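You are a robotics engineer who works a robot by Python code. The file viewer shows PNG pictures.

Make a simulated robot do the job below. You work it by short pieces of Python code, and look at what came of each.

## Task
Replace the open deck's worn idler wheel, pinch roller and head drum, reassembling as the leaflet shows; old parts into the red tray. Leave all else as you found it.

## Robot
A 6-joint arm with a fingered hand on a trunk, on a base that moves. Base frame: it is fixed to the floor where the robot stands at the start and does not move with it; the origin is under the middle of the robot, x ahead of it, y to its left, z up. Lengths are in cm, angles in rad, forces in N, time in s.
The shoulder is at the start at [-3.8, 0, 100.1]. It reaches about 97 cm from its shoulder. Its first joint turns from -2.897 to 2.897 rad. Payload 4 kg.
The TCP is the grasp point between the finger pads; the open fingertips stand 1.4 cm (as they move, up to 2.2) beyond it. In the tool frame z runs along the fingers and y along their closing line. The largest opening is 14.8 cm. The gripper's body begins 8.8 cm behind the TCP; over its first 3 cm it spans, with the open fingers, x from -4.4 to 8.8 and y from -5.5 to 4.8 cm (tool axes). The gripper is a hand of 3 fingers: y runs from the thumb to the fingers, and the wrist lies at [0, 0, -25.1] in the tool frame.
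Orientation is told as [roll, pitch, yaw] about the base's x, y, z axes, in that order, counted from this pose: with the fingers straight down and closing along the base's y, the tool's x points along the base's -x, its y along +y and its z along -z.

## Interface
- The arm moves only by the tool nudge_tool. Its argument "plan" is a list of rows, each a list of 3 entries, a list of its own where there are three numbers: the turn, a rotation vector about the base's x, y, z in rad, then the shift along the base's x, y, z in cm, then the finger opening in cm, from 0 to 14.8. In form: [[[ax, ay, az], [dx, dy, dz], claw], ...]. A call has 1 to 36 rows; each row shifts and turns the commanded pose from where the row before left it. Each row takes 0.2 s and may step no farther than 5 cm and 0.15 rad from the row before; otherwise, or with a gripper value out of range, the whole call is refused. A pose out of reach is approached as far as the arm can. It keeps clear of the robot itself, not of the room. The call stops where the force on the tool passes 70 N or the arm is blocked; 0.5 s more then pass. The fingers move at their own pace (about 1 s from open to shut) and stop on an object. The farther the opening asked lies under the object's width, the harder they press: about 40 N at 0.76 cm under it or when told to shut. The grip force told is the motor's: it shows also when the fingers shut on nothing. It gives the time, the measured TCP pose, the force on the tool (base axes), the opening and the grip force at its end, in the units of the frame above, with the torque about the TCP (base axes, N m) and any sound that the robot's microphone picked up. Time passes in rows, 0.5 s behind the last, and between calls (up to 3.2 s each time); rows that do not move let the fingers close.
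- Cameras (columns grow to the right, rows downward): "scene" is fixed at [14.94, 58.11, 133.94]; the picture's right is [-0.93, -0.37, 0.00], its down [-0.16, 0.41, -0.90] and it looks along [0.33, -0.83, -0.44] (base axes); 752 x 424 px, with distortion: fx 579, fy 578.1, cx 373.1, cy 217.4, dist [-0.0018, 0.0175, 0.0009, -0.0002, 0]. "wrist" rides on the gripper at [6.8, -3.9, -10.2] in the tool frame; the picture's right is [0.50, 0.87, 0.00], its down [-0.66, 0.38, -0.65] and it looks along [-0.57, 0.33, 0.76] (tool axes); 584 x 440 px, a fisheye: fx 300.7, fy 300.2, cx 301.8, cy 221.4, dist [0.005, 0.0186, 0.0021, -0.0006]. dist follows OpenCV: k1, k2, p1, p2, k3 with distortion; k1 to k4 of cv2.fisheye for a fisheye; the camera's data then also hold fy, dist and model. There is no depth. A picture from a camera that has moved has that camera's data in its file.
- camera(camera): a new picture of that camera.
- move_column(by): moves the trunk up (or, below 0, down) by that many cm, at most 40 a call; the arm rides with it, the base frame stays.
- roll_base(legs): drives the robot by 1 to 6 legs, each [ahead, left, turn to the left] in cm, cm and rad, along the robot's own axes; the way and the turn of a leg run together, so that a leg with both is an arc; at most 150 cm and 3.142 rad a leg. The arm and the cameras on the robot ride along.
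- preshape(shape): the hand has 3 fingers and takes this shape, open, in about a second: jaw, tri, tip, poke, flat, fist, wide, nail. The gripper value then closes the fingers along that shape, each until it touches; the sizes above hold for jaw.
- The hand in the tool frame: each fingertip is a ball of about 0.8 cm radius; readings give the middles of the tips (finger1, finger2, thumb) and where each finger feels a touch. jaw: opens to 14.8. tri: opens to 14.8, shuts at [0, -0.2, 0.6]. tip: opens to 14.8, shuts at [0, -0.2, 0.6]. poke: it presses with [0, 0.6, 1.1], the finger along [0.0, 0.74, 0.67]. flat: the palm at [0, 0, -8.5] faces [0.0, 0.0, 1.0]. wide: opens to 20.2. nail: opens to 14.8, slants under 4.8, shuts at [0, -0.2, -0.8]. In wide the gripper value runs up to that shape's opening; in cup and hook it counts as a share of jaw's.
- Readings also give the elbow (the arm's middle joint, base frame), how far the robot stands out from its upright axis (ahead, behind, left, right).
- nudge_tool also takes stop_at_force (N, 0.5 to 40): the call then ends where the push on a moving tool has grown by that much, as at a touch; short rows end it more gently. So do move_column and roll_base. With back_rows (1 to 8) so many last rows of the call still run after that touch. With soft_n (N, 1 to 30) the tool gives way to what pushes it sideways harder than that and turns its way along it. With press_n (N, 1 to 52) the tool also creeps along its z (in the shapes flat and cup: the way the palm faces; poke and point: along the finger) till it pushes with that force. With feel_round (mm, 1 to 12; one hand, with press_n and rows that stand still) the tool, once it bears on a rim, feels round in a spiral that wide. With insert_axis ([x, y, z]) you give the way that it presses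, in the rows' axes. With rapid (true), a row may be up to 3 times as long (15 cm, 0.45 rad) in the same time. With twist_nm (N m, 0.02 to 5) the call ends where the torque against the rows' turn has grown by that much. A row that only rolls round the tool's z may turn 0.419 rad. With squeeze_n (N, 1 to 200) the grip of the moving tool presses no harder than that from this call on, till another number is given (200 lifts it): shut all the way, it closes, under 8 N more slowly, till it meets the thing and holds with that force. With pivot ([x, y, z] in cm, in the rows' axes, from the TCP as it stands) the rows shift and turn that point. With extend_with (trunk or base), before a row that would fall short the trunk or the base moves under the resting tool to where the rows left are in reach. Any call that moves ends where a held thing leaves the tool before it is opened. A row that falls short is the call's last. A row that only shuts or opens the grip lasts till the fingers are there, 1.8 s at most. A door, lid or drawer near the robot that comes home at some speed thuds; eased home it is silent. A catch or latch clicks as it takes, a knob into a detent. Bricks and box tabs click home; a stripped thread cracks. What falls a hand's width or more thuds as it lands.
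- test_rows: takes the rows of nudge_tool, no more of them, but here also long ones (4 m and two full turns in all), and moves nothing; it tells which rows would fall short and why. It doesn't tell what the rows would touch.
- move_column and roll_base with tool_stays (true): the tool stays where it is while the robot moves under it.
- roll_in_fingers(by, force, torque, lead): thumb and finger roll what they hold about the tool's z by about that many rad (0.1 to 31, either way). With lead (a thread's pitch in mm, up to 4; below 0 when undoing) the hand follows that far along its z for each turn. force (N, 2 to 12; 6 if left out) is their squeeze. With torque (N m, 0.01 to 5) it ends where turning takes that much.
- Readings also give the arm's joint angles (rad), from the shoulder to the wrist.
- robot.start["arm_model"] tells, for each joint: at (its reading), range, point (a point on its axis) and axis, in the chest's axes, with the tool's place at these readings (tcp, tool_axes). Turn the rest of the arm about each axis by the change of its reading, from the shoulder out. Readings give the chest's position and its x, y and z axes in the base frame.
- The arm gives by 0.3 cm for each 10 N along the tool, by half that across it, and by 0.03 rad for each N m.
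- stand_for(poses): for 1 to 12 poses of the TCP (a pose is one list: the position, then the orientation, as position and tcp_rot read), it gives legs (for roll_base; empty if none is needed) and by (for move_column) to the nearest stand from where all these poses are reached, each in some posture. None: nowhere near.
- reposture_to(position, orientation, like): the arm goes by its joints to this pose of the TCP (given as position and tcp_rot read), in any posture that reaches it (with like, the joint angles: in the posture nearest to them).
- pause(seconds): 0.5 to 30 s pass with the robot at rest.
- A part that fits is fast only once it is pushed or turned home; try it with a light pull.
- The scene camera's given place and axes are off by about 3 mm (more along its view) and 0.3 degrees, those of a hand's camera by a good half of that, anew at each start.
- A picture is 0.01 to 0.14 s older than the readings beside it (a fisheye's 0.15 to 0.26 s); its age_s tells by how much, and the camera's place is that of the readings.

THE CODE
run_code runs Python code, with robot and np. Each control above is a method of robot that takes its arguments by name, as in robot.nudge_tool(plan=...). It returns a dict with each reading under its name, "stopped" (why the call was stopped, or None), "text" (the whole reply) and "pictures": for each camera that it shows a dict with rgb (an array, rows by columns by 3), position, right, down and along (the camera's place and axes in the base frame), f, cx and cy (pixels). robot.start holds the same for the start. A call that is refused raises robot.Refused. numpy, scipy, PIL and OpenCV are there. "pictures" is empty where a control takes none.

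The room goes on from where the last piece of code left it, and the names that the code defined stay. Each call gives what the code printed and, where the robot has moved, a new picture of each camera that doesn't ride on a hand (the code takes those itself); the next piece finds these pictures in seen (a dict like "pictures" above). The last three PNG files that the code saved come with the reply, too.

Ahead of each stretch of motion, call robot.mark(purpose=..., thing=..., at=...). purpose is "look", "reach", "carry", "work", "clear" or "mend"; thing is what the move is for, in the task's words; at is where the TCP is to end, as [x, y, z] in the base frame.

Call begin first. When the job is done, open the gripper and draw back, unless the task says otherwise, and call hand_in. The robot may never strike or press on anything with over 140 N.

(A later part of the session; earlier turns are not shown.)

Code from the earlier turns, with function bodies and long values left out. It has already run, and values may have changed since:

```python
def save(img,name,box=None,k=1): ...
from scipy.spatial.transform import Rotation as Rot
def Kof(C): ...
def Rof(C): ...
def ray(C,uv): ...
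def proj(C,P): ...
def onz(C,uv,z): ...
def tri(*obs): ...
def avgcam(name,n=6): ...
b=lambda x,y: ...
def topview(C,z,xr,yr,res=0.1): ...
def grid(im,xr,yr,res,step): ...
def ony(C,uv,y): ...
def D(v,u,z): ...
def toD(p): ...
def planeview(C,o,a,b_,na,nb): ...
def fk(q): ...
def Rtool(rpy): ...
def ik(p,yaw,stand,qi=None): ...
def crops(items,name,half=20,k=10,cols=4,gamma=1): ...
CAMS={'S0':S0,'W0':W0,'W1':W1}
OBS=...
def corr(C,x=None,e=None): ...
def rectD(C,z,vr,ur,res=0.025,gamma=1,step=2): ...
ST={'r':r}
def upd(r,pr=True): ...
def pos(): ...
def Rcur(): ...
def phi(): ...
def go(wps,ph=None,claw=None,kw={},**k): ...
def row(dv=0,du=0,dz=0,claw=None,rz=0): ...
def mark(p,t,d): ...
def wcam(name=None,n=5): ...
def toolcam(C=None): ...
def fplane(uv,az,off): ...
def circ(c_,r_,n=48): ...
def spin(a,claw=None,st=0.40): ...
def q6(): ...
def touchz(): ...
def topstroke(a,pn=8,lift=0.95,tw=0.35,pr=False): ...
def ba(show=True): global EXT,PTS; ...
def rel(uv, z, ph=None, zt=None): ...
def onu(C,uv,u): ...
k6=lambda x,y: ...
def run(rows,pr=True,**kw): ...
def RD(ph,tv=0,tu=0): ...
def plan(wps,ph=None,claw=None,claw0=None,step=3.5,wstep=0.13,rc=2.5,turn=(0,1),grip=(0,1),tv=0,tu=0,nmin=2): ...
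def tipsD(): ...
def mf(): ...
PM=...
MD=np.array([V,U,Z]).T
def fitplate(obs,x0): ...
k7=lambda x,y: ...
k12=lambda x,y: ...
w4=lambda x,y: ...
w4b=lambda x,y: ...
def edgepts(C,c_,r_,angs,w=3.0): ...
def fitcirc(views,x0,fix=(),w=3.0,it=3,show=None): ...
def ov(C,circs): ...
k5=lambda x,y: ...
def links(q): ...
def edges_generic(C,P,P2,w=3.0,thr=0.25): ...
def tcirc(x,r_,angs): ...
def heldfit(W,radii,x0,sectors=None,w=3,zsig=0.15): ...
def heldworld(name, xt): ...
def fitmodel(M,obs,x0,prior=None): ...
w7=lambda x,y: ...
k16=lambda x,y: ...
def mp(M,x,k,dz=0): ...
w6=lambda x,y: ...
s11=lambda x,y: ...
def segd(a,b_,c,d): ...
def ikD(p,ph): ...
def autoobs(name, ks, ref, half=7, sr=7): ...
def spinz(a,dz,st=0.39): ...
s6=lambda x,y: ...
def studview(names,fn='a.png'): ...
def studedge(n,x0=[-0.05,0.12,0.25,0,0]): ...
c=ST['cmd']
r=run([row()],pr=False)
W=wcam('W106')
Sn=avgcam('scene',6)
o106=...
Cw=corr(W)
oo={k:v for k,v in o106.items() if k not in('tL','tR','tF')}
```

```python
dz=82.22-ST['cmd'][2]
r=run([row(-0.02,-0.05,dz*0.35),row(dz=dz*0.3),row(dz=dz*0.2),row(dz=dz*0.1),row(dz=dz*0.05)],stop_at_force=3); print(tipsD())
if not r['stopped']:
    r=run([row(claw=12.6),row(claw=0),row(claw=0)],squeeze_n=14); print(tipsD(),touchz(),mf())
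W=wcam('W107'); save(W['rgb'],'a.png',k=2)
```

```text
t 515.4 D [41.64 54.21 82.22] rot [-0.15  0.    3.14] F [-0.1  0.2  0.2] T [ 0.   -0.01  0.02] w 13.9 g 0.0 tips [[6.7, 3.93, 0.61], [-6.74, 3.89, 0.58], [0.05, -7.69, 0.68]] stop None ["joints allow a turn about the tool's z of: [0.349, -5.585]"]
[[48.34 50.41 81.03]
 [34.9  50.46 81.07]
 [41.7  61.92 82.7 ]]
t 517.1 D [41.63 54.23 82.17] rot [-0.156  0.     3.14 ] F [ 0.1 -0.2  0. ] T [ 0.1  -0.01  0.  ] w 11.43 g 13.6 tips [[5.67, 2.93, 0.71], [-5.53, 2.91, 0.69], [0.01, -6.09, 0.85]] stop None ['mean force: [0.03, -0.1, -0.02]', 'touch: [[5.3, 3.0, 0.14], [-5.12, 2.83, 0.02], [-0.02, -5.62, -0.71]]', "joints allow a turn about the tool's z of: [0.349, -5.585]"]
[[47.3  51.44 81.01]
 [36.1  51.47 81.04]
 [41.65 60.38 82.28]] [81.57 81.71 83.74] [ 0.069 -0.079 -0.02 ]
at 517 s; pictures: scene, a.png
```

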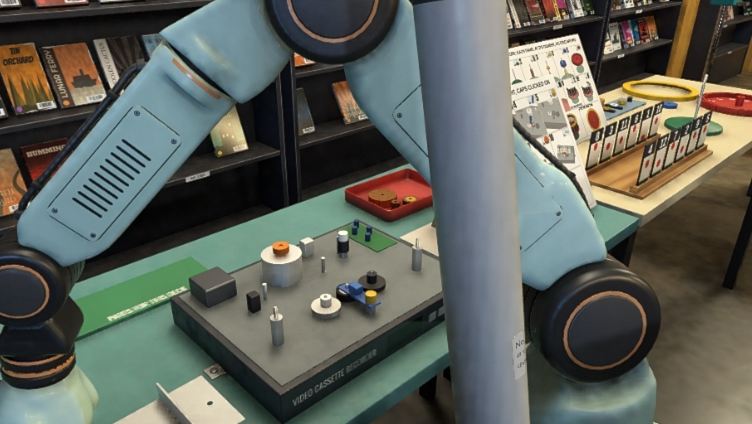

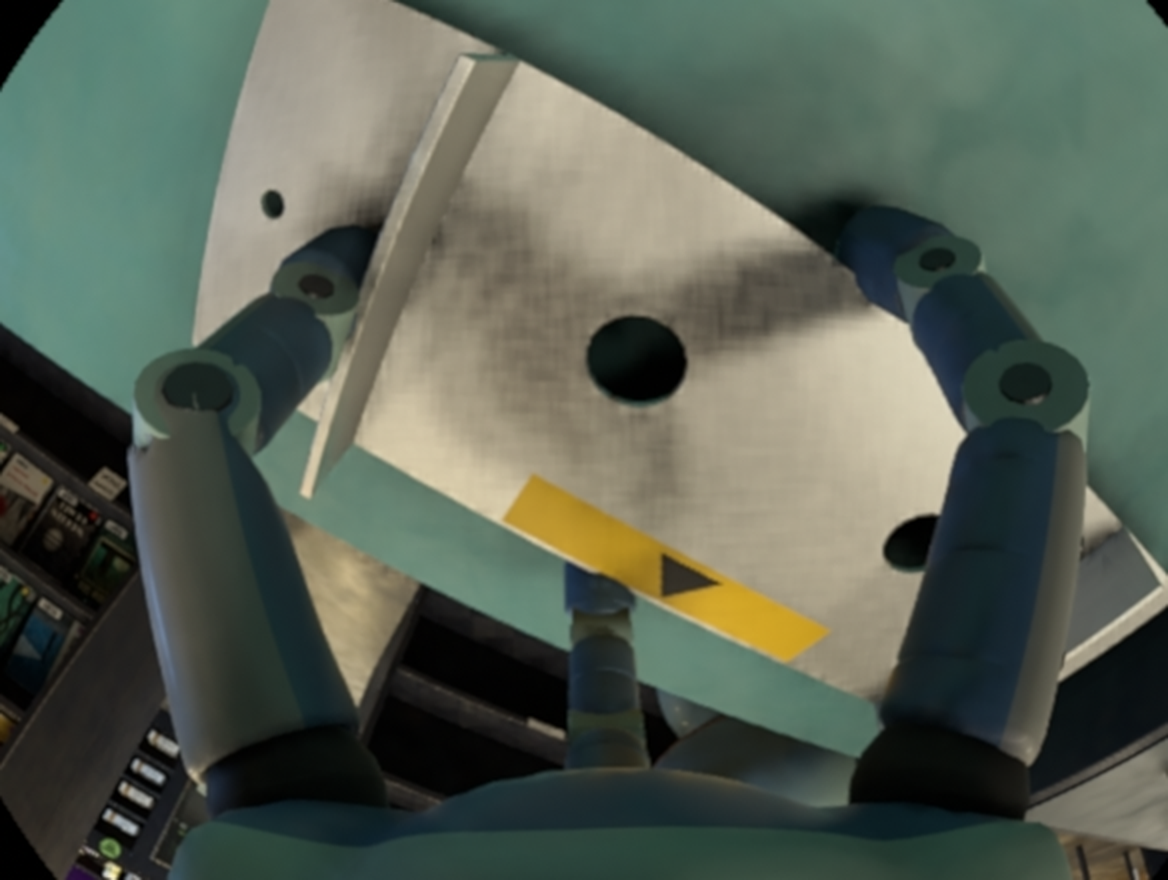

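```python
mark('carry','carriage plate',(42.55,16.3,89.8))
r=run([row(dz=0.25),row(dz=0.4),row(dz=0.45),row(dz=0.4),row(),row(),row()]); print(tipsD(),touchz(),mf())
W=wcam('W108'); save(W['rgb'],'a.png',k=2)
```

```text
t 519.0 D [41.59 54.18 83.91] rot [-0.156  0.     3.14 ] F [ 0.2  0.3 -1.9] T [ 0.1   0.03 -0.01] w 11.42 g 13.9 tips [[5.65, 3.13, 0.64], [-5.36, 3.05, 0.7], [0.01, -5.92, 0.77]] stop None ['mean force: [-0.2, 0.09, -2.07]', 'touch: [[5.26, 3.17, 0.19], [-5.16, 3.11, -0.04], [0.03, -5.5, -0.78]]', "joints allow a turn about the tool's z of: [0.349, -5.585]"]
[[47.24 51.18 82.79]
 [36.23 51.28 82.74]
 [41.61 60.15 84.07]] [83.23 83.47 85.54] [-0.219 -0.    -2.07 ]
at 519 s; pictures: scene, a.png
```

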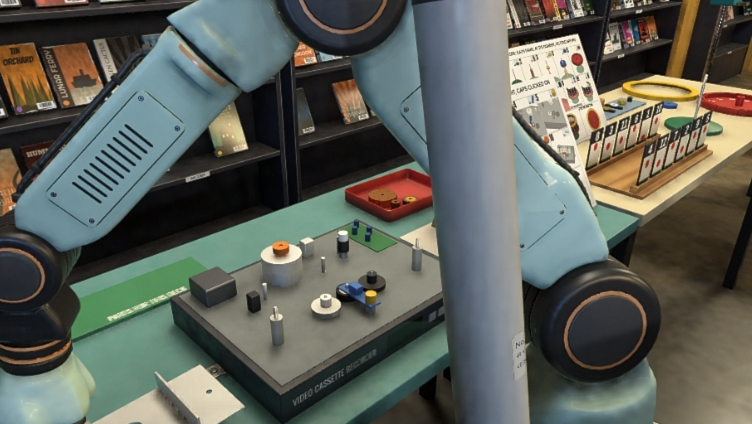

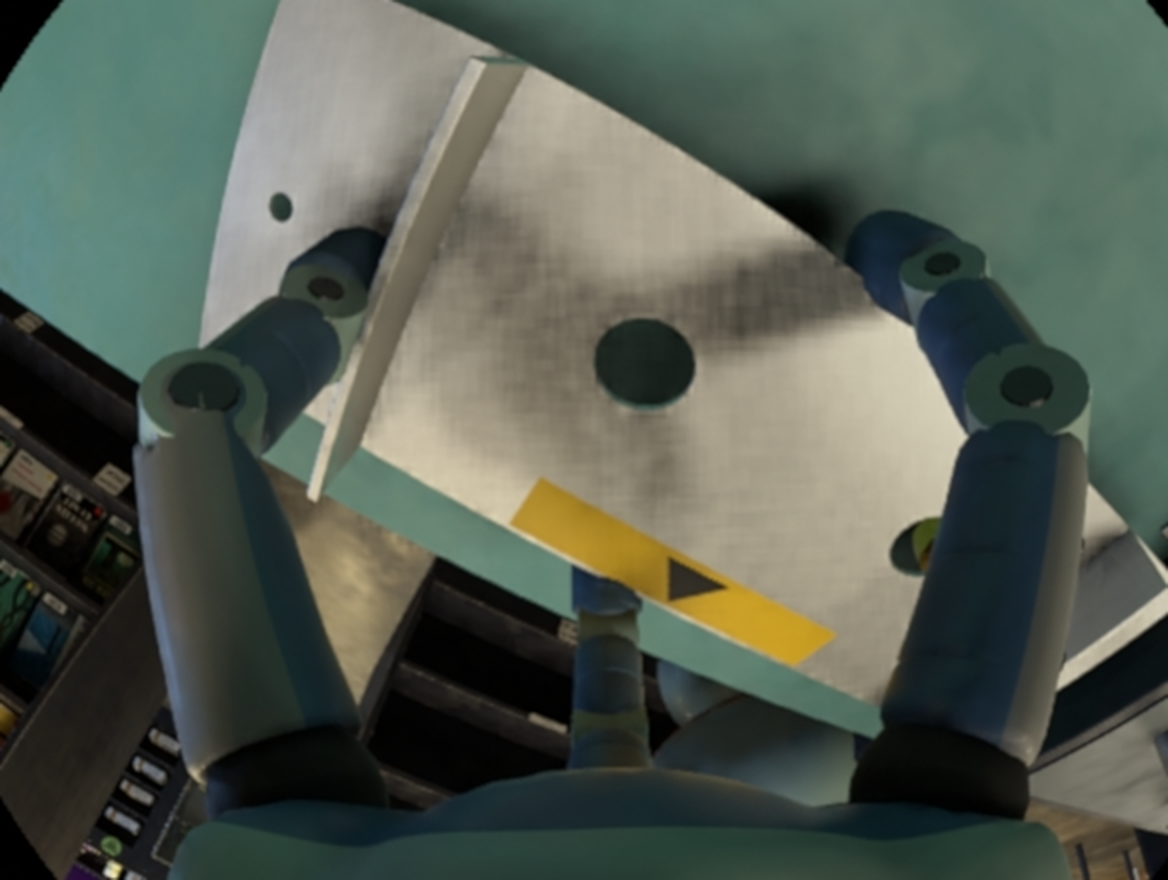

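```python
c=ST['cmd']
r=go([(c[0],c[1],93.6),(42.5,16.45,93.6),(42.5,16.45,92.3)],step=2.6,rc=3)
r=run([row(),row()]); print(tipsD(),touchz(),mf())
W=wcam('W109'); save(W['rgb'],'a.png',k=2)
Sn=avgcam('scene',8); CAMS['S18']=Sn; save(Sn['rgb'],'c.png',box=(230,190,450,360),k=6)
```

```text
t 523.5 D [42.55 16.38 92.32] rot [-0.15   0.002  3.143] F [-0.2 -0.2 -1.9] T [ 0.07 -0.   -0.02] w 11.45 g 13.7 tips [[5.66, 3.25, 0.68], [-5.47, 3.11, 0.76], [0.01, -5.97, 0.81]] stop None ['touch: [[5.25, 3.33, 0.04], [-5.11, 3.21, -0.18], [-0.01, -5.61, -0.19]]', "joints allow a turn about the tool's z of: [1.396, -4.538]"]
t 524.4 D [42.57 16.39 92.36] rot [-0.148  0.002  3.143] F [ 0.5 -0.3 -1.3] T [ 0.09 -0.01  0.  ] w 11.44 g 13.7 tips [[5.66, 3.25, 0.68], [-5.47, 3.11, 0.76], [0.01, -5.97, 0.81]] stop None ['mean force: [-0.23, -0.52, -1.91]', 'touch: [[5.23, 3.37, 0.11], [-5.14, 3.25, -0.16], [0.07, -5.64, -0.12]]', "joints allow a turn about the tool's z of: [1.396, -4.538]"]
[[48.24 13.28 91.22]
 [37.11 13.42 91.14]
 [42.57 22.41 92.44]] [91.76 92.03 93.31] [ 0.005 -0.569 -1.91 ]
at 524 s; pictures: scene, a.png, c.png
```

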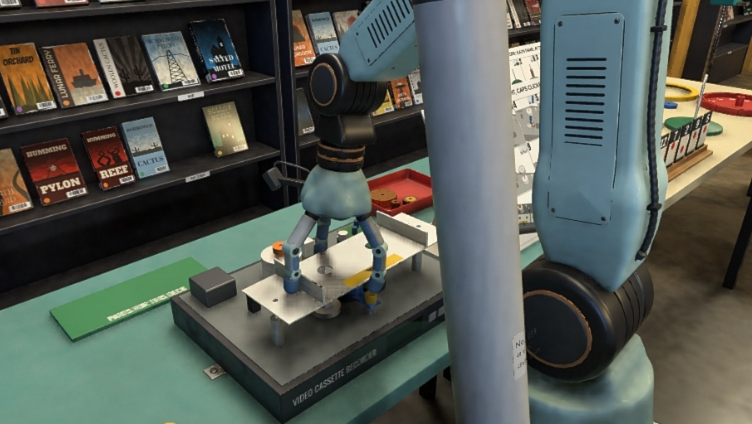

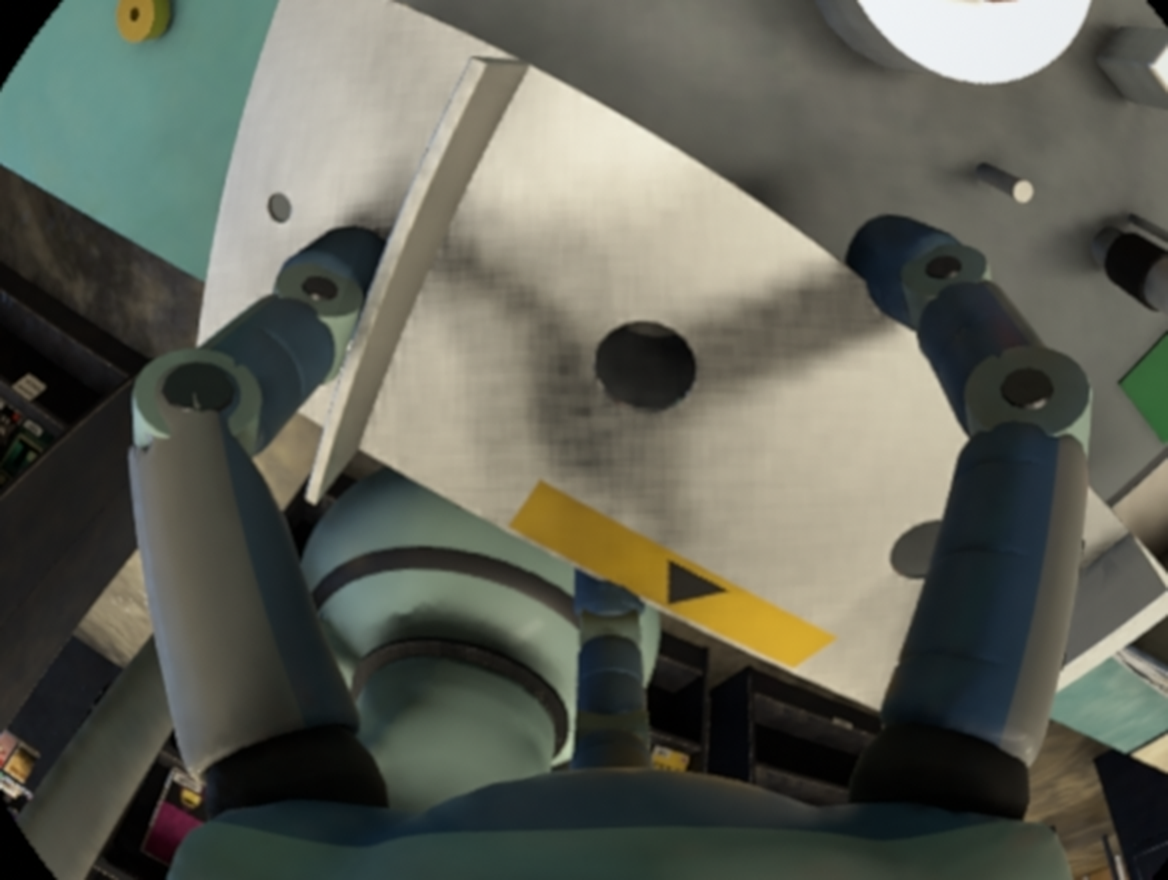

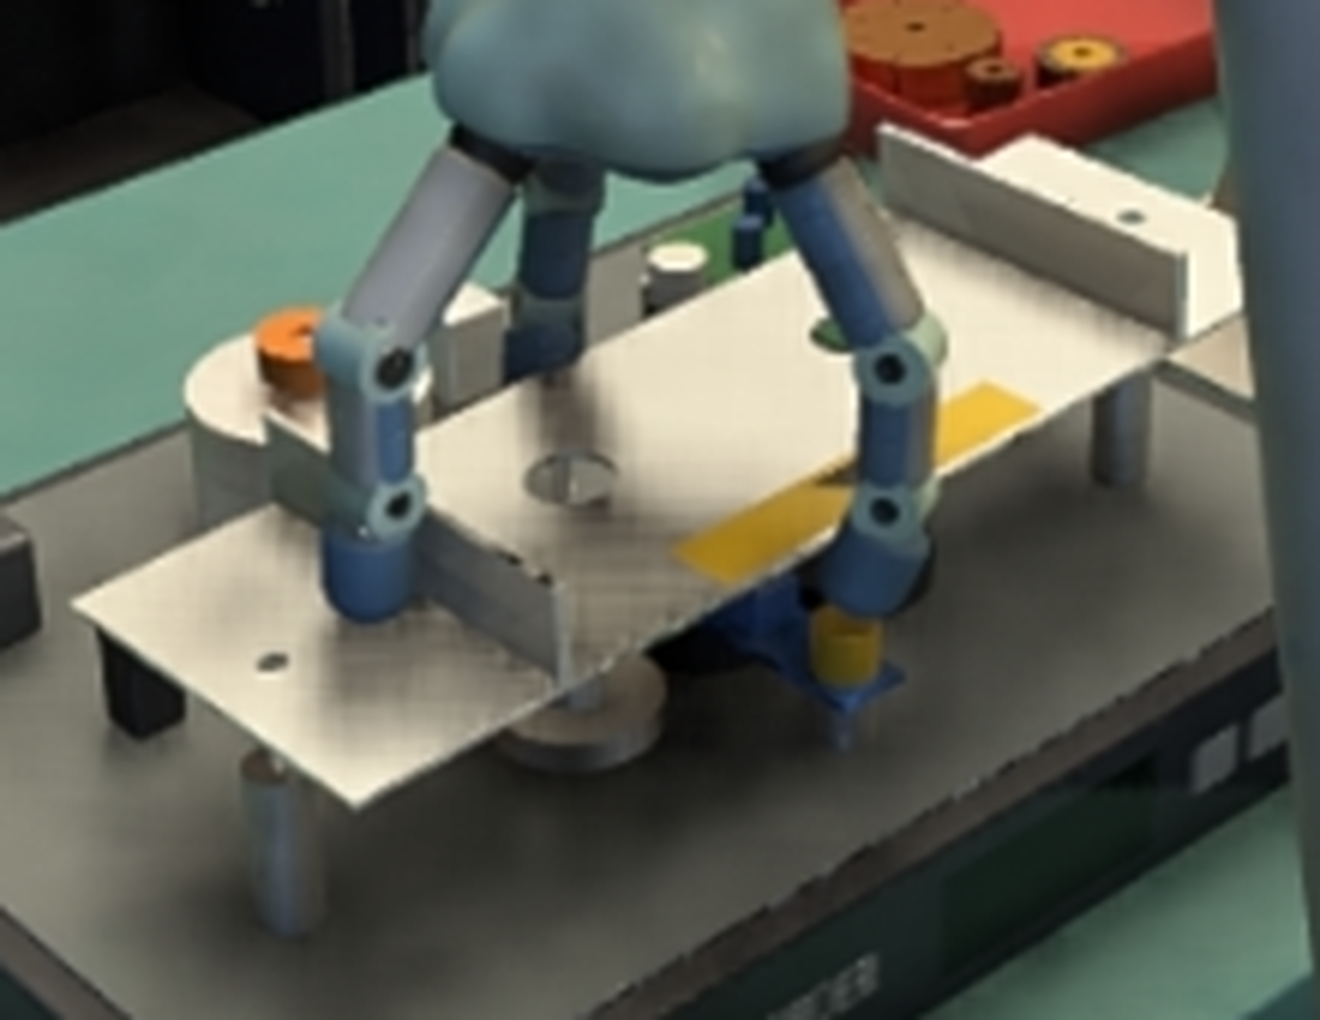

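```python
OBS['W109']=autoobs('W109',['pinR'],'W72')
s6b=lambda x,y:(230+x/6-.417,190+y/6-.417)
ow={'sL':b(279,207),'hL':b(646,366),'lBL':b(541,480),'lFL':b(510,525),'lBR':b(836,638),'lFR':b(796,667),'fB':b(528,67),'fF':b(360,451)}
os_={'sL':s6b(272,661),'sR':s6b(1131,217),'hL':s6b(571,479),'cBL':s6b(70,602),'cFL':s6b(355,805),'cBR':s6b(1031,136),'lBL':s6b(673,550),'lFL':s6b(728,587),'lBR':s6b(985,381),'lFR':s6b(1042,412)}
Cw=corr(W); Cs=corr(Sn)
x1=fitplate([(Cw,ow)],[42.5,12,91.8,0,0,0]); x2=fitplate([(Cs,os_)],x1); x3=fitplate([(Cw,ow),(Cs,os_)],x1)
def pw(x,k): return Rot.from_rotvec(x[3:]).as_matrix()@np.array(PM[k])+x[:3]
for x in (x1,x2,x3): print(pw(x,'sL').round(2),pw(x,'sR').round(2))
print(toD(PTS['nutL']),toD(PTS['nutR']))
axL=proj(Cs,[PTS['nutL']+[0,0,z] for z in np.arange(-5,2.1,0.25)]); axR=proj(Cs,[PTS['nutR']+[0,0,z] for z in np.arange(-5,2.1,0.25)])
crops([(Cs,(276,312),'L',axL),(CAMS['S17'],(276,312),'L17',axL),(Cs,(418,236),'R',axR),(CAMS['S17'],(418,236),'R17',axR)],'a.png',half=20,k=14,cols=2)
crops([(W,ow[k],k,[ow[k]]) for k in ow],'b.png',half=12,k=12,cols=4)
```

```text
W109 pinR [511.7  95.2] 0.97; 
plate [42.501 11.735 92.184 -0.04   0.029  0.008] res 1.8 0.83
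plate [42.69  11.748 92.088 -0.04   0.023 -0.   ] res 0.7 0.31
plate [42.529 11.757 92.202 -0.038  0.028  0.007] res 2.1 0.82
[42.38 25.2  91.65] [42.62 -1.73 92.72]
[42.68 25.22 91.54] [42.7  -1.72 92.63]
[42.43 25.23 91.69] [42.63 -1.71 92.71]
[42.536 25.383 90.645] [42.586 -1.584 90.653]
at 524 s; pictures: a.png, b.png
```

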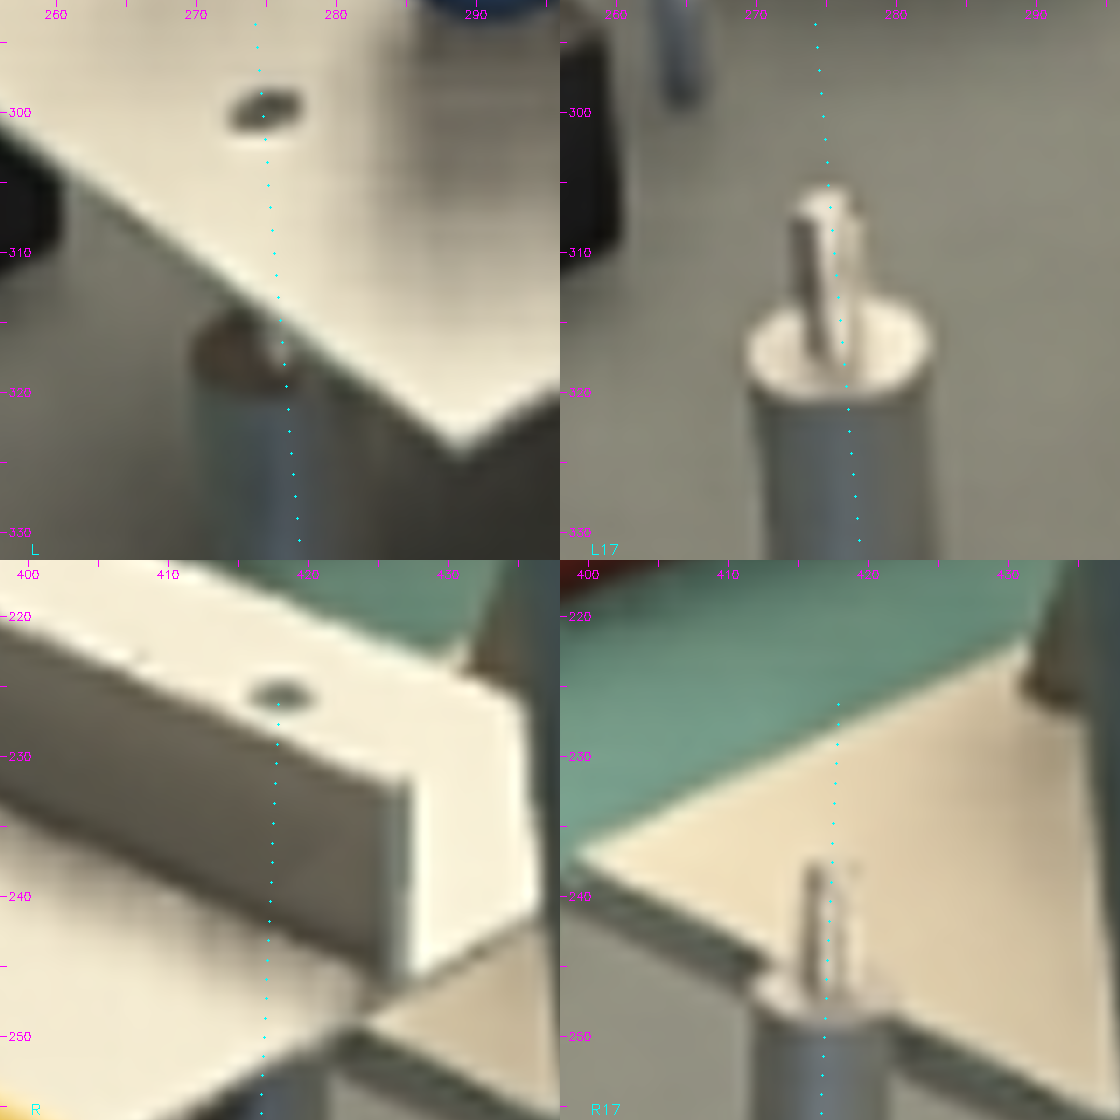

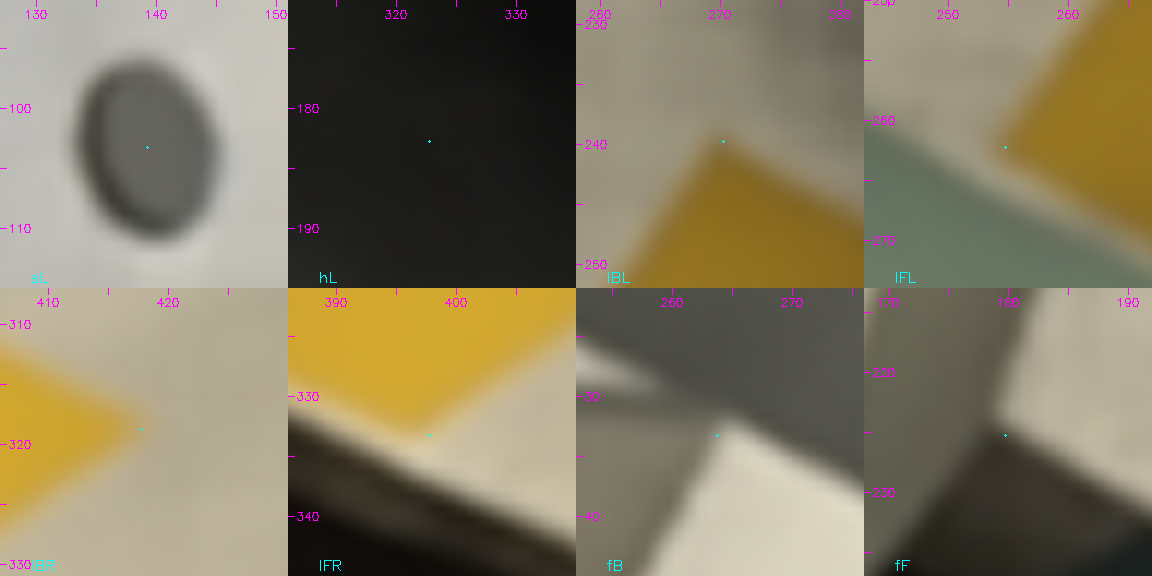

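```python
Ca=corr(CAMS['W72'],e=EXT['W72'])
pcb=onz(corr(CAMS['W94']),w6(494,707),85.05); 
aud=onz(Ca,b(826,247),87.85); print(toD(pcb),toD(aud))
nA=onz(corr(W),b(135,14),81.37); print('nutA',toD(nA))
its=[]
for n in ['W109','W94','W72','W79','W96','W86','W16','S17']:
    C=corr(CAMS[n],e=EXT.get(n))
    for nm,P in (('pcb',pcb),('aud',aud)):
        p=proj(C,P)[0]
        if 3<p[0]<C['rgb'].shape[1]-3 and 3<p[1]<C['rgb'].shape[0]-3: its.append((C,p,n+nm,[p]))
crops(its,'a.png',half=12,k=12,cols=5)
crops([(CAMS[n],proj(corr(CAMS[n]),nA)[0],n,proj(corr(CAMS[n]),nA)) for n in ['W109','W16','W19','W15']],'b.png',half=16,k=10,cols=4)
```

```text
[50.674 -0.722 85.05 ] [57.337  9.304 87.85 ]
nutA [41.805 41.757 81.37 ]
at 524 s; pictures: a.png, b.png
```

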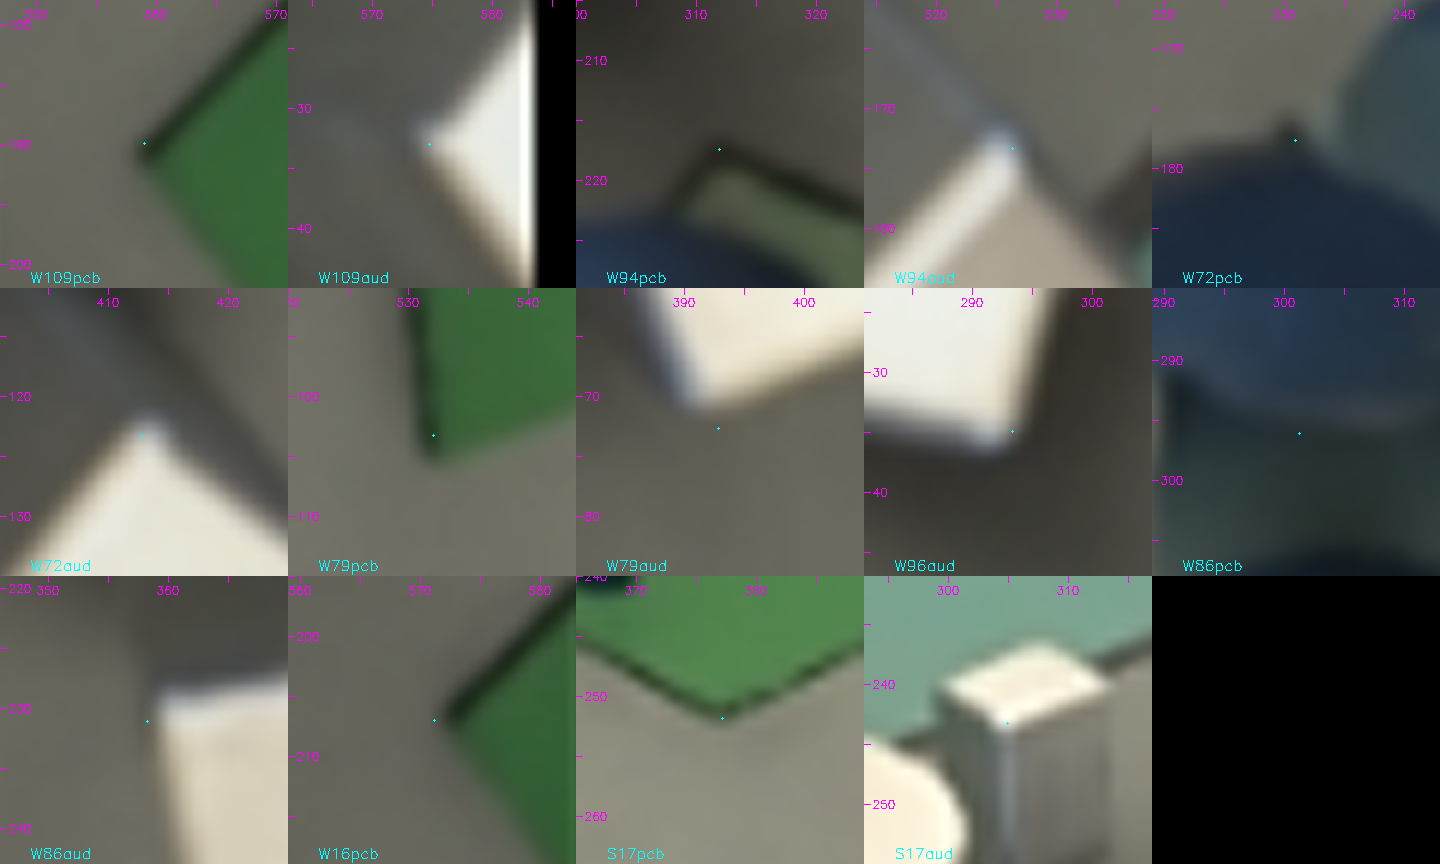

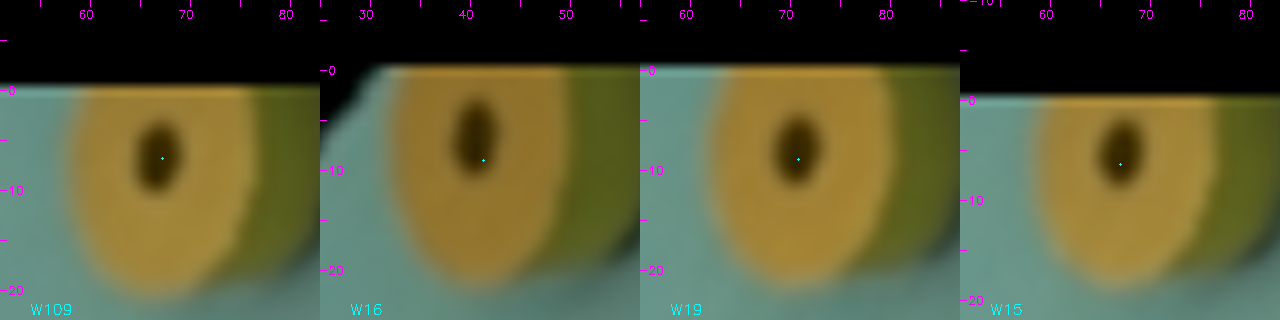

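```python
def addobs(n,**k): OBS.setdefault(n,{}).update(k)
addobs('W109',pcb=(559.5,191.5),aud=(574.2,32.3),nutA=(66.8,6.8))
addobs('W94',pcb=(312.3,218.8),aud=(525.6,172.8)); addobs('W79',pcb=(532.8,105.5),aud=(390.7,70.0))
addobs('W16',pcb=(573.3,207.5),nutA=(40.5,6.8),nutL=b(214,213),pinR=b(1054,203))
addobs('S17',pcb=(377.2,250.8),aud=(304.7,243.5),nutL=(275.0,306.6),nutR=(417.2,238.2))
addobs('W72',aud=(413.4,123.0)); addobs('W96',aud=(291.8,35.3)); addobs('W86',aud=(359.6,229.6))
addobs('W19',nutA=(70.7,8.0),pinR=b(1005,190))
addobs('W94',**autoobs('W94',['hubR','pinR'],'W74'))
ba()
print(EXT['W109'],EXT['W16'])
Cw=corr(W,e=EXT['W109']); Cs=corr(Sn)
ow.update(sL=(139.2,103.5),lBL=(270.2,238.8),lFL=(253.8,262.4),lBR=(418.2,318.7),lFR=(396.6,333.6),fB=(264.2,31.8),fF=(178.9,224.3))
os_.update(sL=(274.95,299.9),sR=(418.1,225.7))
x1=fitplate([(Cw,ow)],[42.5,12,91.8,0,0,0]); x2=fitplate([(Cs,os_)],x1); x3=fitplate([(Cw,ow),(Cs,os_)],x1)
for x in (x1,x2,x3): print(pw(x,'sL').round(2),pw(x,'sR').round(2))
P,e=tri((Cw,ow['sL']),(Cs,os_['sL'])); print('tri sL',toD(P),e)
Cw16=corr(CAMS['W16'],e=EXT['W16'])
fitcirc([(Cw,(100,260))],[55.33,15.44,89.27,3.1],fix=(2,3))
crops([(CAMS['W16'],p,k) for k,p in dict(sL=b(252,199),lBL=b(518,463),lFL=b(488,511),lBR=b(818,617),lFR=b(778,646),fB=b(497,48),fF=b(342,437),hL=b(620,346)).items()],'b.png',half=14,k=12,cols=4)
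```

```text
W94 hubR [258.2  36. ] 0.99; W94 pinR [474.2 101.6] 1.0; 
S0 0.24 nidler; W0 0.23 knob; W1 0.26 wcap; W2 0.59 wcap; W3 0.03 nutL; W5 0.04 nutL; W8 0.06 nutR; W9 0.05 nutR; W10 0.08 nutR; W12 0.13 wcap; W23 0.36 hubL; S3 0.5 ycap; W28 0.39 pinR; S4 0.06 ycapP; W24 0.5 hubL; W27 0.07 ycapP; W35 0.54 boss; W36 0.39 ipin; S6 0.24 boss; W40 0.08 nidler; W43 0.28 pinR; W48 0.5 boss; W50 0.11 hubL; W52 0.5 wcap; W53 0.41 knob; W59 0.42 pinR; W64 0.45 knob; S11 0.73 hubR; W63 0.1 pinR; W69 0.03 ndrum; W72 0.38 wcapP; W67 0.4 hubR; W66 0.68 wcapP; W74 0.41 wcapP; W76 0.41 pinR; W77 0.32 pinR; W79 0.59 nutL; S15 0.43 pinL; W86 0.44 hubR; W88 0.3 hubR; W92 0.42 hubR; W87 0.35 pinR; W96 0.39 pinR; W109 0.32 pinR; W94 0.22 hubR; W16 0.26 pcb; S17 0.53 nutR; W19 0.03 pinR; 
 {'s': array([ 0.012, -0.059,  0.436,  0.001,  0.003,  0.007]), 'w': array([-0.104, -0.086, -0.025,  0.003,  0.002, -0.002])}
aud [57.44  9.32 87.67]; blk [42.12 11.95 88.17]; boss [39.09 11.9  86.53]; capst [54.91  4.41 88.24]; holeL [43.55 16.38 89.2 ]; holeR [43.55  7.4  89.21]; hubL [43.53 16.4  87.77]; hubR [43.56  7.4  87.73]; ipin [44.06 11.92 87.38]; knob [55.34 15.41 90.58]; knobP [48.31  2.26 86.46]; ndrum [74.33 24.67 82.61]; nidler [75.63 32.7  81.98]; nroll [70.27 21.28 82.87]; nutA [42.01 41.34 81.84]; nutL [42.55 25.37 90.61]; nutR [42.59 -1.6  90.61]; pcb [50.62 -0.61 85.25]; pinL [52.07 20.89 87.7 ]; pinR [52.04  9.92 87.63]; ppin [39.08 11.89 87.74]; rpost [53.54  4.39 89.13]; wcap [53.57  4.39 89.5 ]; wcapP [48.27  2.17 86.23]; ycap [39.05 12.   88.29]; ycapP [38.72 20.34 86.26]; 
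[ 0.042  0.067  0.014 -0.001 -0.001 -0.001] [-0.081  0.023  0.007  0.002  0.001  0.   ]
plate [42.512 11.844 92.169 -0.04   0.03   0.004] res 0.9 0.47
plate [42.691 11.733 92.048 -0.041  0.023  0.001] res 0.7 0.31
plate [42.517 11.847 92.178 -0.039  0.027  0.003] res 1.0 0.42
[42.45 25.31 91.63] [42.57 -1.62 92.71]
[42.68 25.2  91.49] [42.71 -1.74 92.6 ]
[42.47 25.32 91.65] [42.57 -1.62 92.71]
tri sL [42.487 25.346 91.675] [array([-0.2, -0.2]), array([0.1, 0. ])]
circle [55.25 15.46 89.27  3.1 ] med res 0.08 17
at 524 s; pictures: b.png
```

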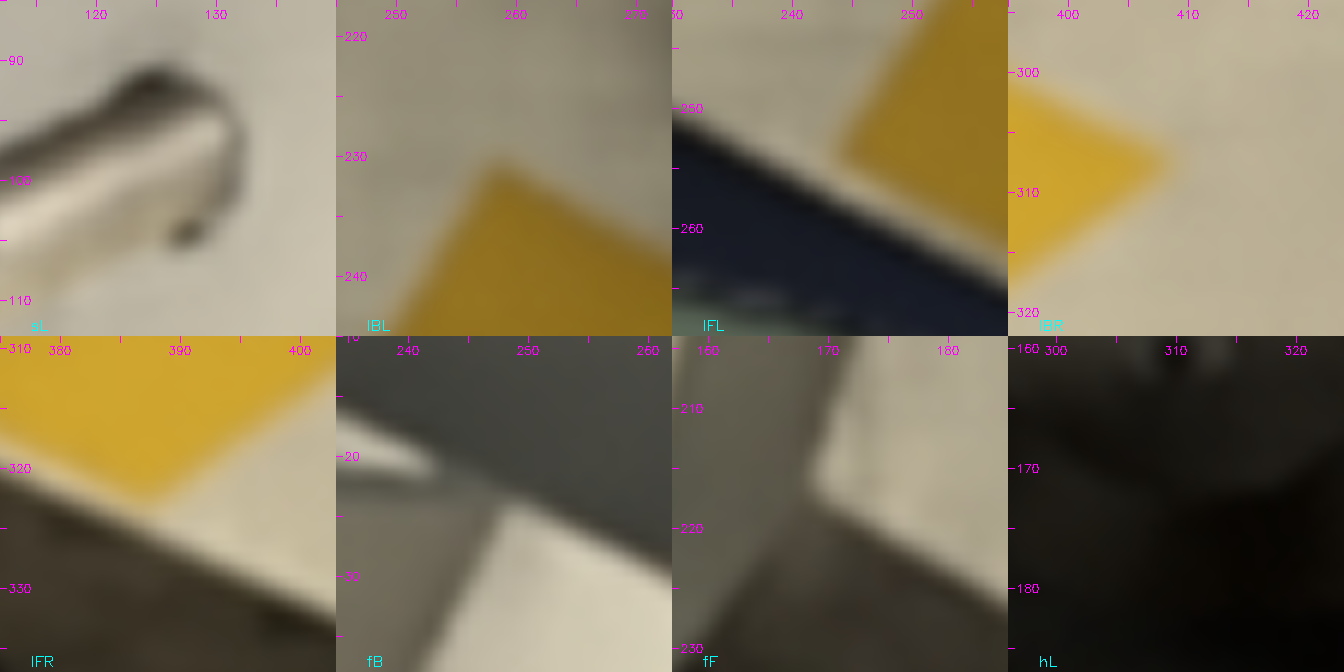

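```python
o16={'sL':(126.6,98.2),'lBL':(258.6,229.8),'lFL':(243.2,254.0),'lBR':(409.0,307.4),'lFR':(387.8,323.6),'fB':(248.2,23.7),'fF':(168.5,217.0),'hL':b(620,346)}
x16=fitplate([(Cw16,o16)],[42.5,12,89.2,0,0,0]); print(pw(x16,'sL').round(2),pw(x16,'sR').round(2))
r=run([row(0.05,0.035,-0.4),row(dz=-0.25),row(dz=-0.15),row(dz=-0.15),row(dz=-0.25),row(dz=-0.3),row(dz=-0.2),row(dz=-0.15),row(dz=-0.15),row(dz=-0.2),row(dz=-0.15)],stop_at_force=2.5)
print(tipsD(),touchz(),ST['cmd'])
W=wcam('W110'); save(W['rgb'],'a.png',k=2)
Sn=avgcam('scene',8); Cs=corr(Sn)
crops([(Cs,(276,312),'L',axL),(Cs,(418,236),'R',axR),(W,(139,103),'w')],'b.png',half=20,k=12,cols=3)
```

```text
plate [42.603 11.797 89.235 -0.     0.025  0.005] res 0.7 0.42
[42.53 25.28 89.23] [42.67 -1.68 89.24]
t 527.1 D [42.64 16.59 90.08] rot [-0.152  0.003  3.139] F [-0.4  0.1 -0.7] T [ 0.16  0.03 -0.04] w 11.04 g 14.0 tips [[5.54, 3.15, 0.72], [-5.09, 2.95, 0.69], [0.0, -6.05, 0.78]] stop None ['touch: [[5.15, 3.24, 0.19], [-5.11, 3.49, -1.36], [-0.07, -5.74, 0.34]]', "joints allow a turn about the tool's z of: [1.396, -4.538]"]
[[48.18 13.57 88.91]
 [37.55 13.79 88.94]
 [42.66 22.69 90.23]] [89.42 90.88 90.61] [42.594 16.49  89.997]
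at 527 s; pictures: scene, a.png, b.png
```

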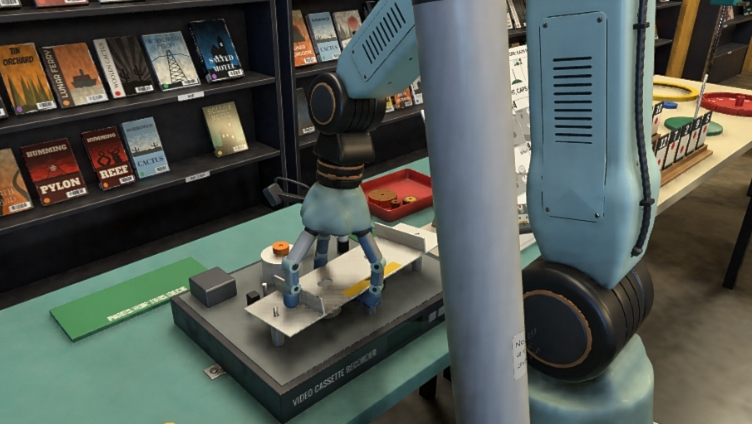

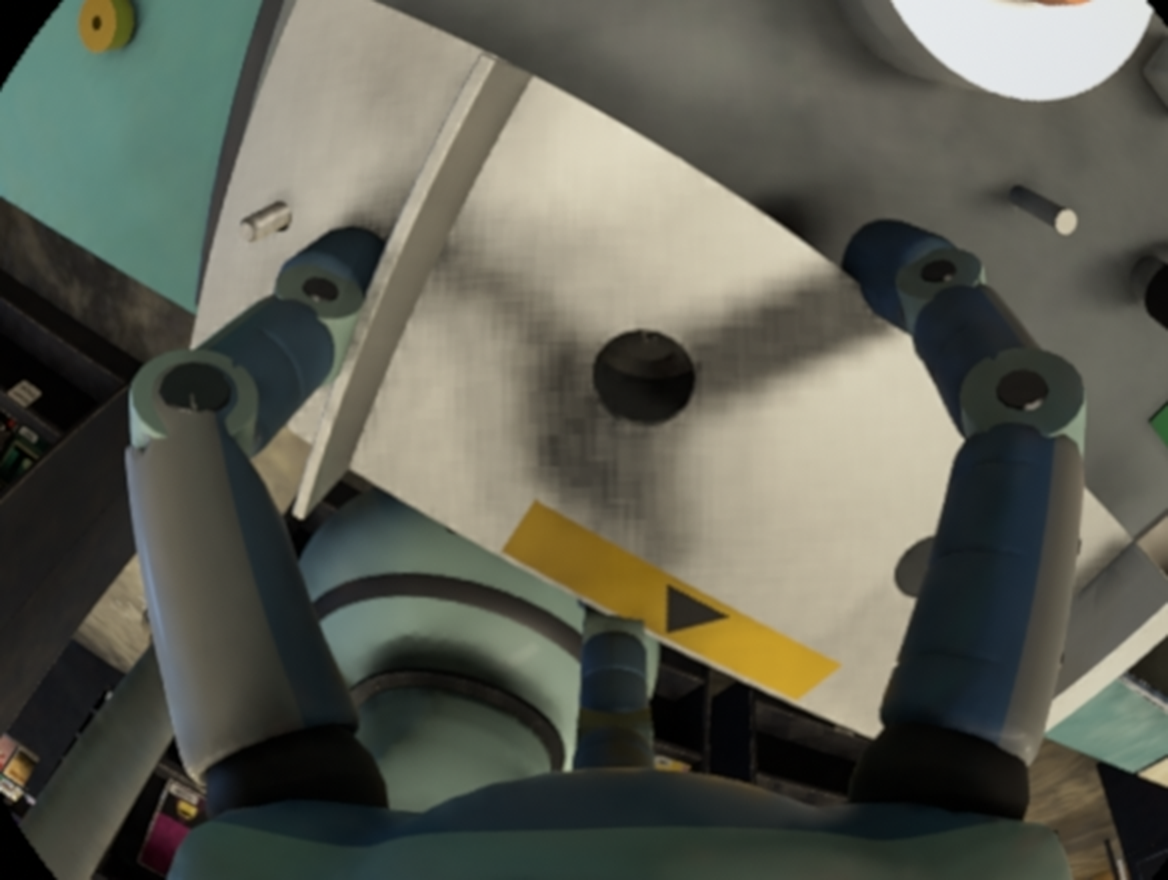

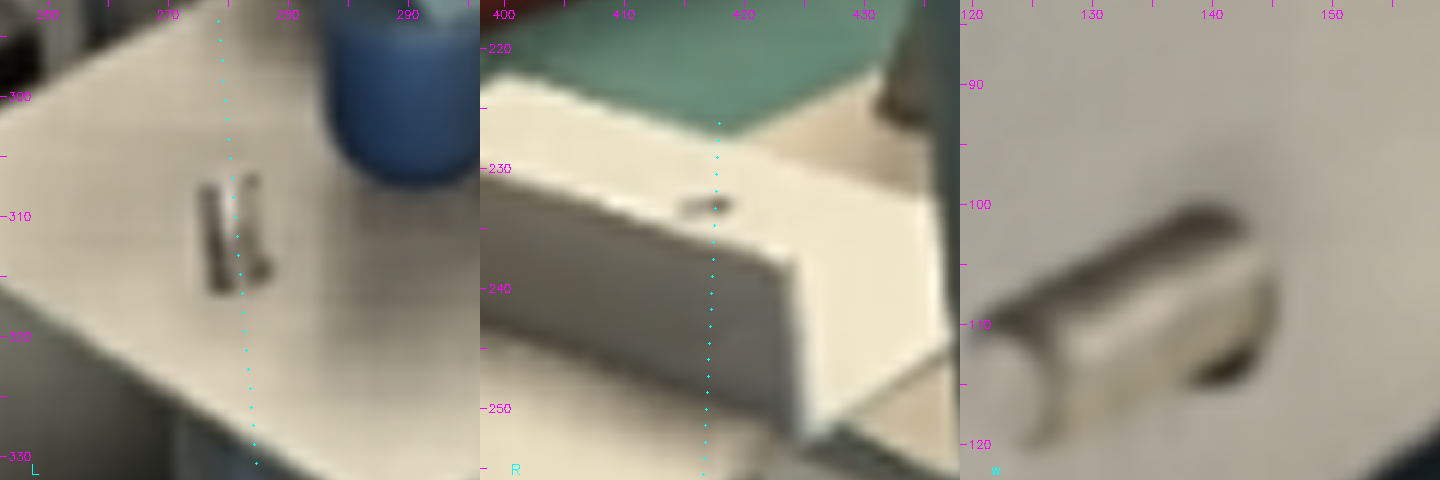

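```python
OBS['W110']=autoobs('W110',['pinR','pcb','nutA'],'W109'); OBS['W110']['nutL']=b(248,230)
ba(False); Cw=corr(W,e=EXT['W110']); Cs=corr(Sn)
ow={'sL':(139.7,107.5),'hL':b(644,377),'lBL':b(536,500),'lFL':b(503,552),'lBR':b(842,664),'lFR':b(800,699),'fB':b(534,75),'fF':b(350,468)}
x1=fitplate([(Cw,ow)],[42.5,12,90.3,-0.07,0.15,0])
os_={k:proj(Cs,MD@pw(x1,k))[0] for k in ['cBL','cFL','lBR','lFR','sR','lBL']}
crops([(W,ow[k],k,[ow[k]]) for k in ow if k not in('sL','hL')]+[(Cs,os_[k],'s'+k,[os_[k]]) for k in os_],'b.png',half=10,k=12,cols=6)
print(pw(x1,'sL'),pw(x1,'sR'),toD(PTS['nutL']),toD(PTS['nutR']))
```

```text
W110 pinR [533.4 110.5] 0.99; W110 nutA [47.7 11.3] 0.99; 
plate [42.583 11.868 90.261 -0.07   0.137  0.007] res 1.0 0.58
[42.426 25.314 89.329] [42.739 -1.579 91.193] [42.542 25.366 90.596] [42.587 -1.598 90.593]
at 527 s; pictures: b.png
```

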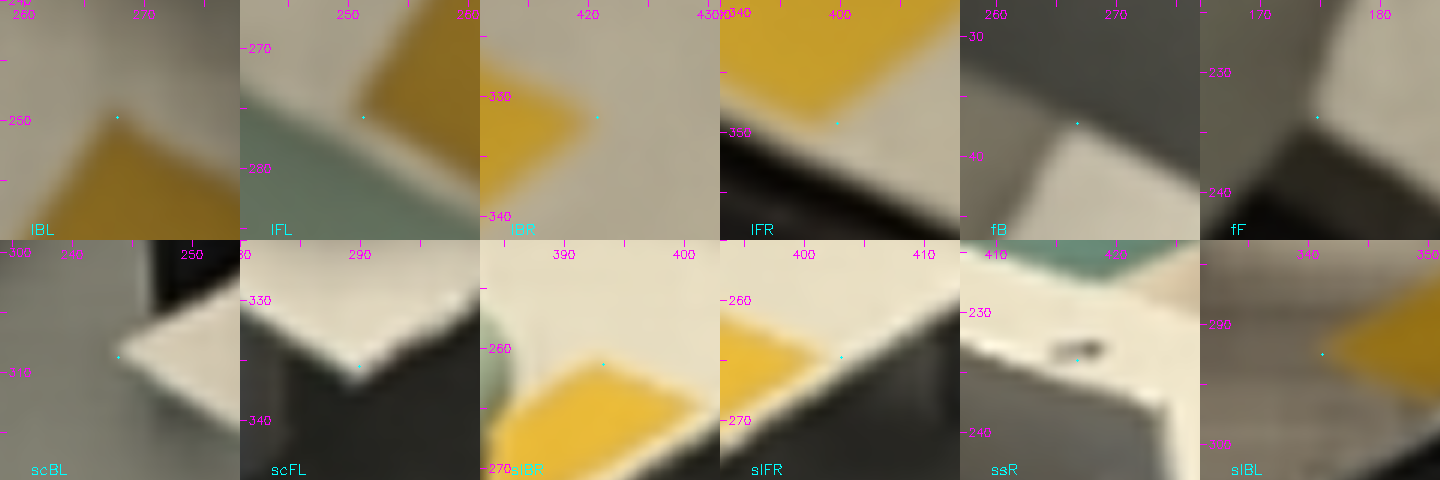

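```python
ow.update(lBL=(267.7,249.0),lFL=(250.3,275.3),lBR=(420.5,332.0),lFR=(398.0,349.5),fB=(266.0,37.5),fF=(174.3,233.8))
os_=dict(cBL=(243.0,308.2),cFL=(289.6,336.3),lBR=(393.0,260.6),lFR=(402.3,264.7),sR=(416.9,233.25),lBL=(340.5,292.0))
x3=fitplate([(Cw,ow),(Cs,os_)],x1); print(pw(x3,'sL'),pw(x3,'sR'))
def platemove(x,sL,sR,roll,n=5):
    sL=np.array(sL); sR=np.array(sR); ey=(sL-sR)/np.linalg.norm(sL-sR)
    ex=np.cross(ey,[0,0,1]); ex/=np.linalg.norm(ex); ez=np.cross(ex,ey)
    Rt=Rot.from_matrix(np.c_[ex,ey,ez])*Rot.from_rotvec([0,roll,0]); ct=(sL+sR)/2
    dR=Rt*Rot.from_rotvec(x[3:]).inv(); p=pos(); pn=dR.apply(p-x[:3])+ct
    rv=dR.as_rotvec(); print('rv',rv.round(3),'shift',(pn-p).round(2))
    return [[[float(v) for v in MD@rv/n],[float(v) for v in MD@(pn-p)/n],0.0] for _ in range(n)]
rows=platemove(x3,(42.545,25.35,89.42),(42.59,-1.58,91.0),0.03,n=6)
r=run(rows,stop_at_force=4); r=run([row()],pr=False); print(tipsD(),touchz(),mf())
W=wcam('W111'); save(W['rgb'],'a.png',k=2)
Sn=avgcam('scene',8); Cs=corr(Sn)
crops([(Cs,(276,312),'L',axL),(Cs,(418,236),'R',axR),(W,(139,103),'w')],'b.png',half=20,k=12,cols=3)
```

```text
plate [42.577 11.897 90.313 -0.073  0.128  0.005] res 1.3 0.51
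[42.441 25.341 89.333] [42.712 -1.546 91.292]
rv [ 0.015 -0.099 -0.002] shift [ 0.02 -0.01 -0.03]
t 528.8 D [42.59 16.59 90.08] rot [-0.163  0.095  3.136] F [ 0.  -0.5 -2.4] T [ 0.15 -0.01  0.02] w 11.08 g 14.4 tips [[5.52, 3.06, 0.6], [-5.1, 3.08, 0.69], [0.03, -5.99, 0.76]] stop None ['touch: [[5.11, 3.21, 0.19], [-5.27, 3.41, -1.25], [-0.05, -5.59, -0.47]]', "joints allow a turn about the tool's z of: [1.571, -4.363]"]
[[48.02 13.52 89.17]
 [37.48 13.61 88.27]
 [42.52 22.53 90.19]] [89.7  90.11 91.45] [ 0.188 -0.003 -1.81 ]
at 529 s; pictures: scene, a.png, b.png
```

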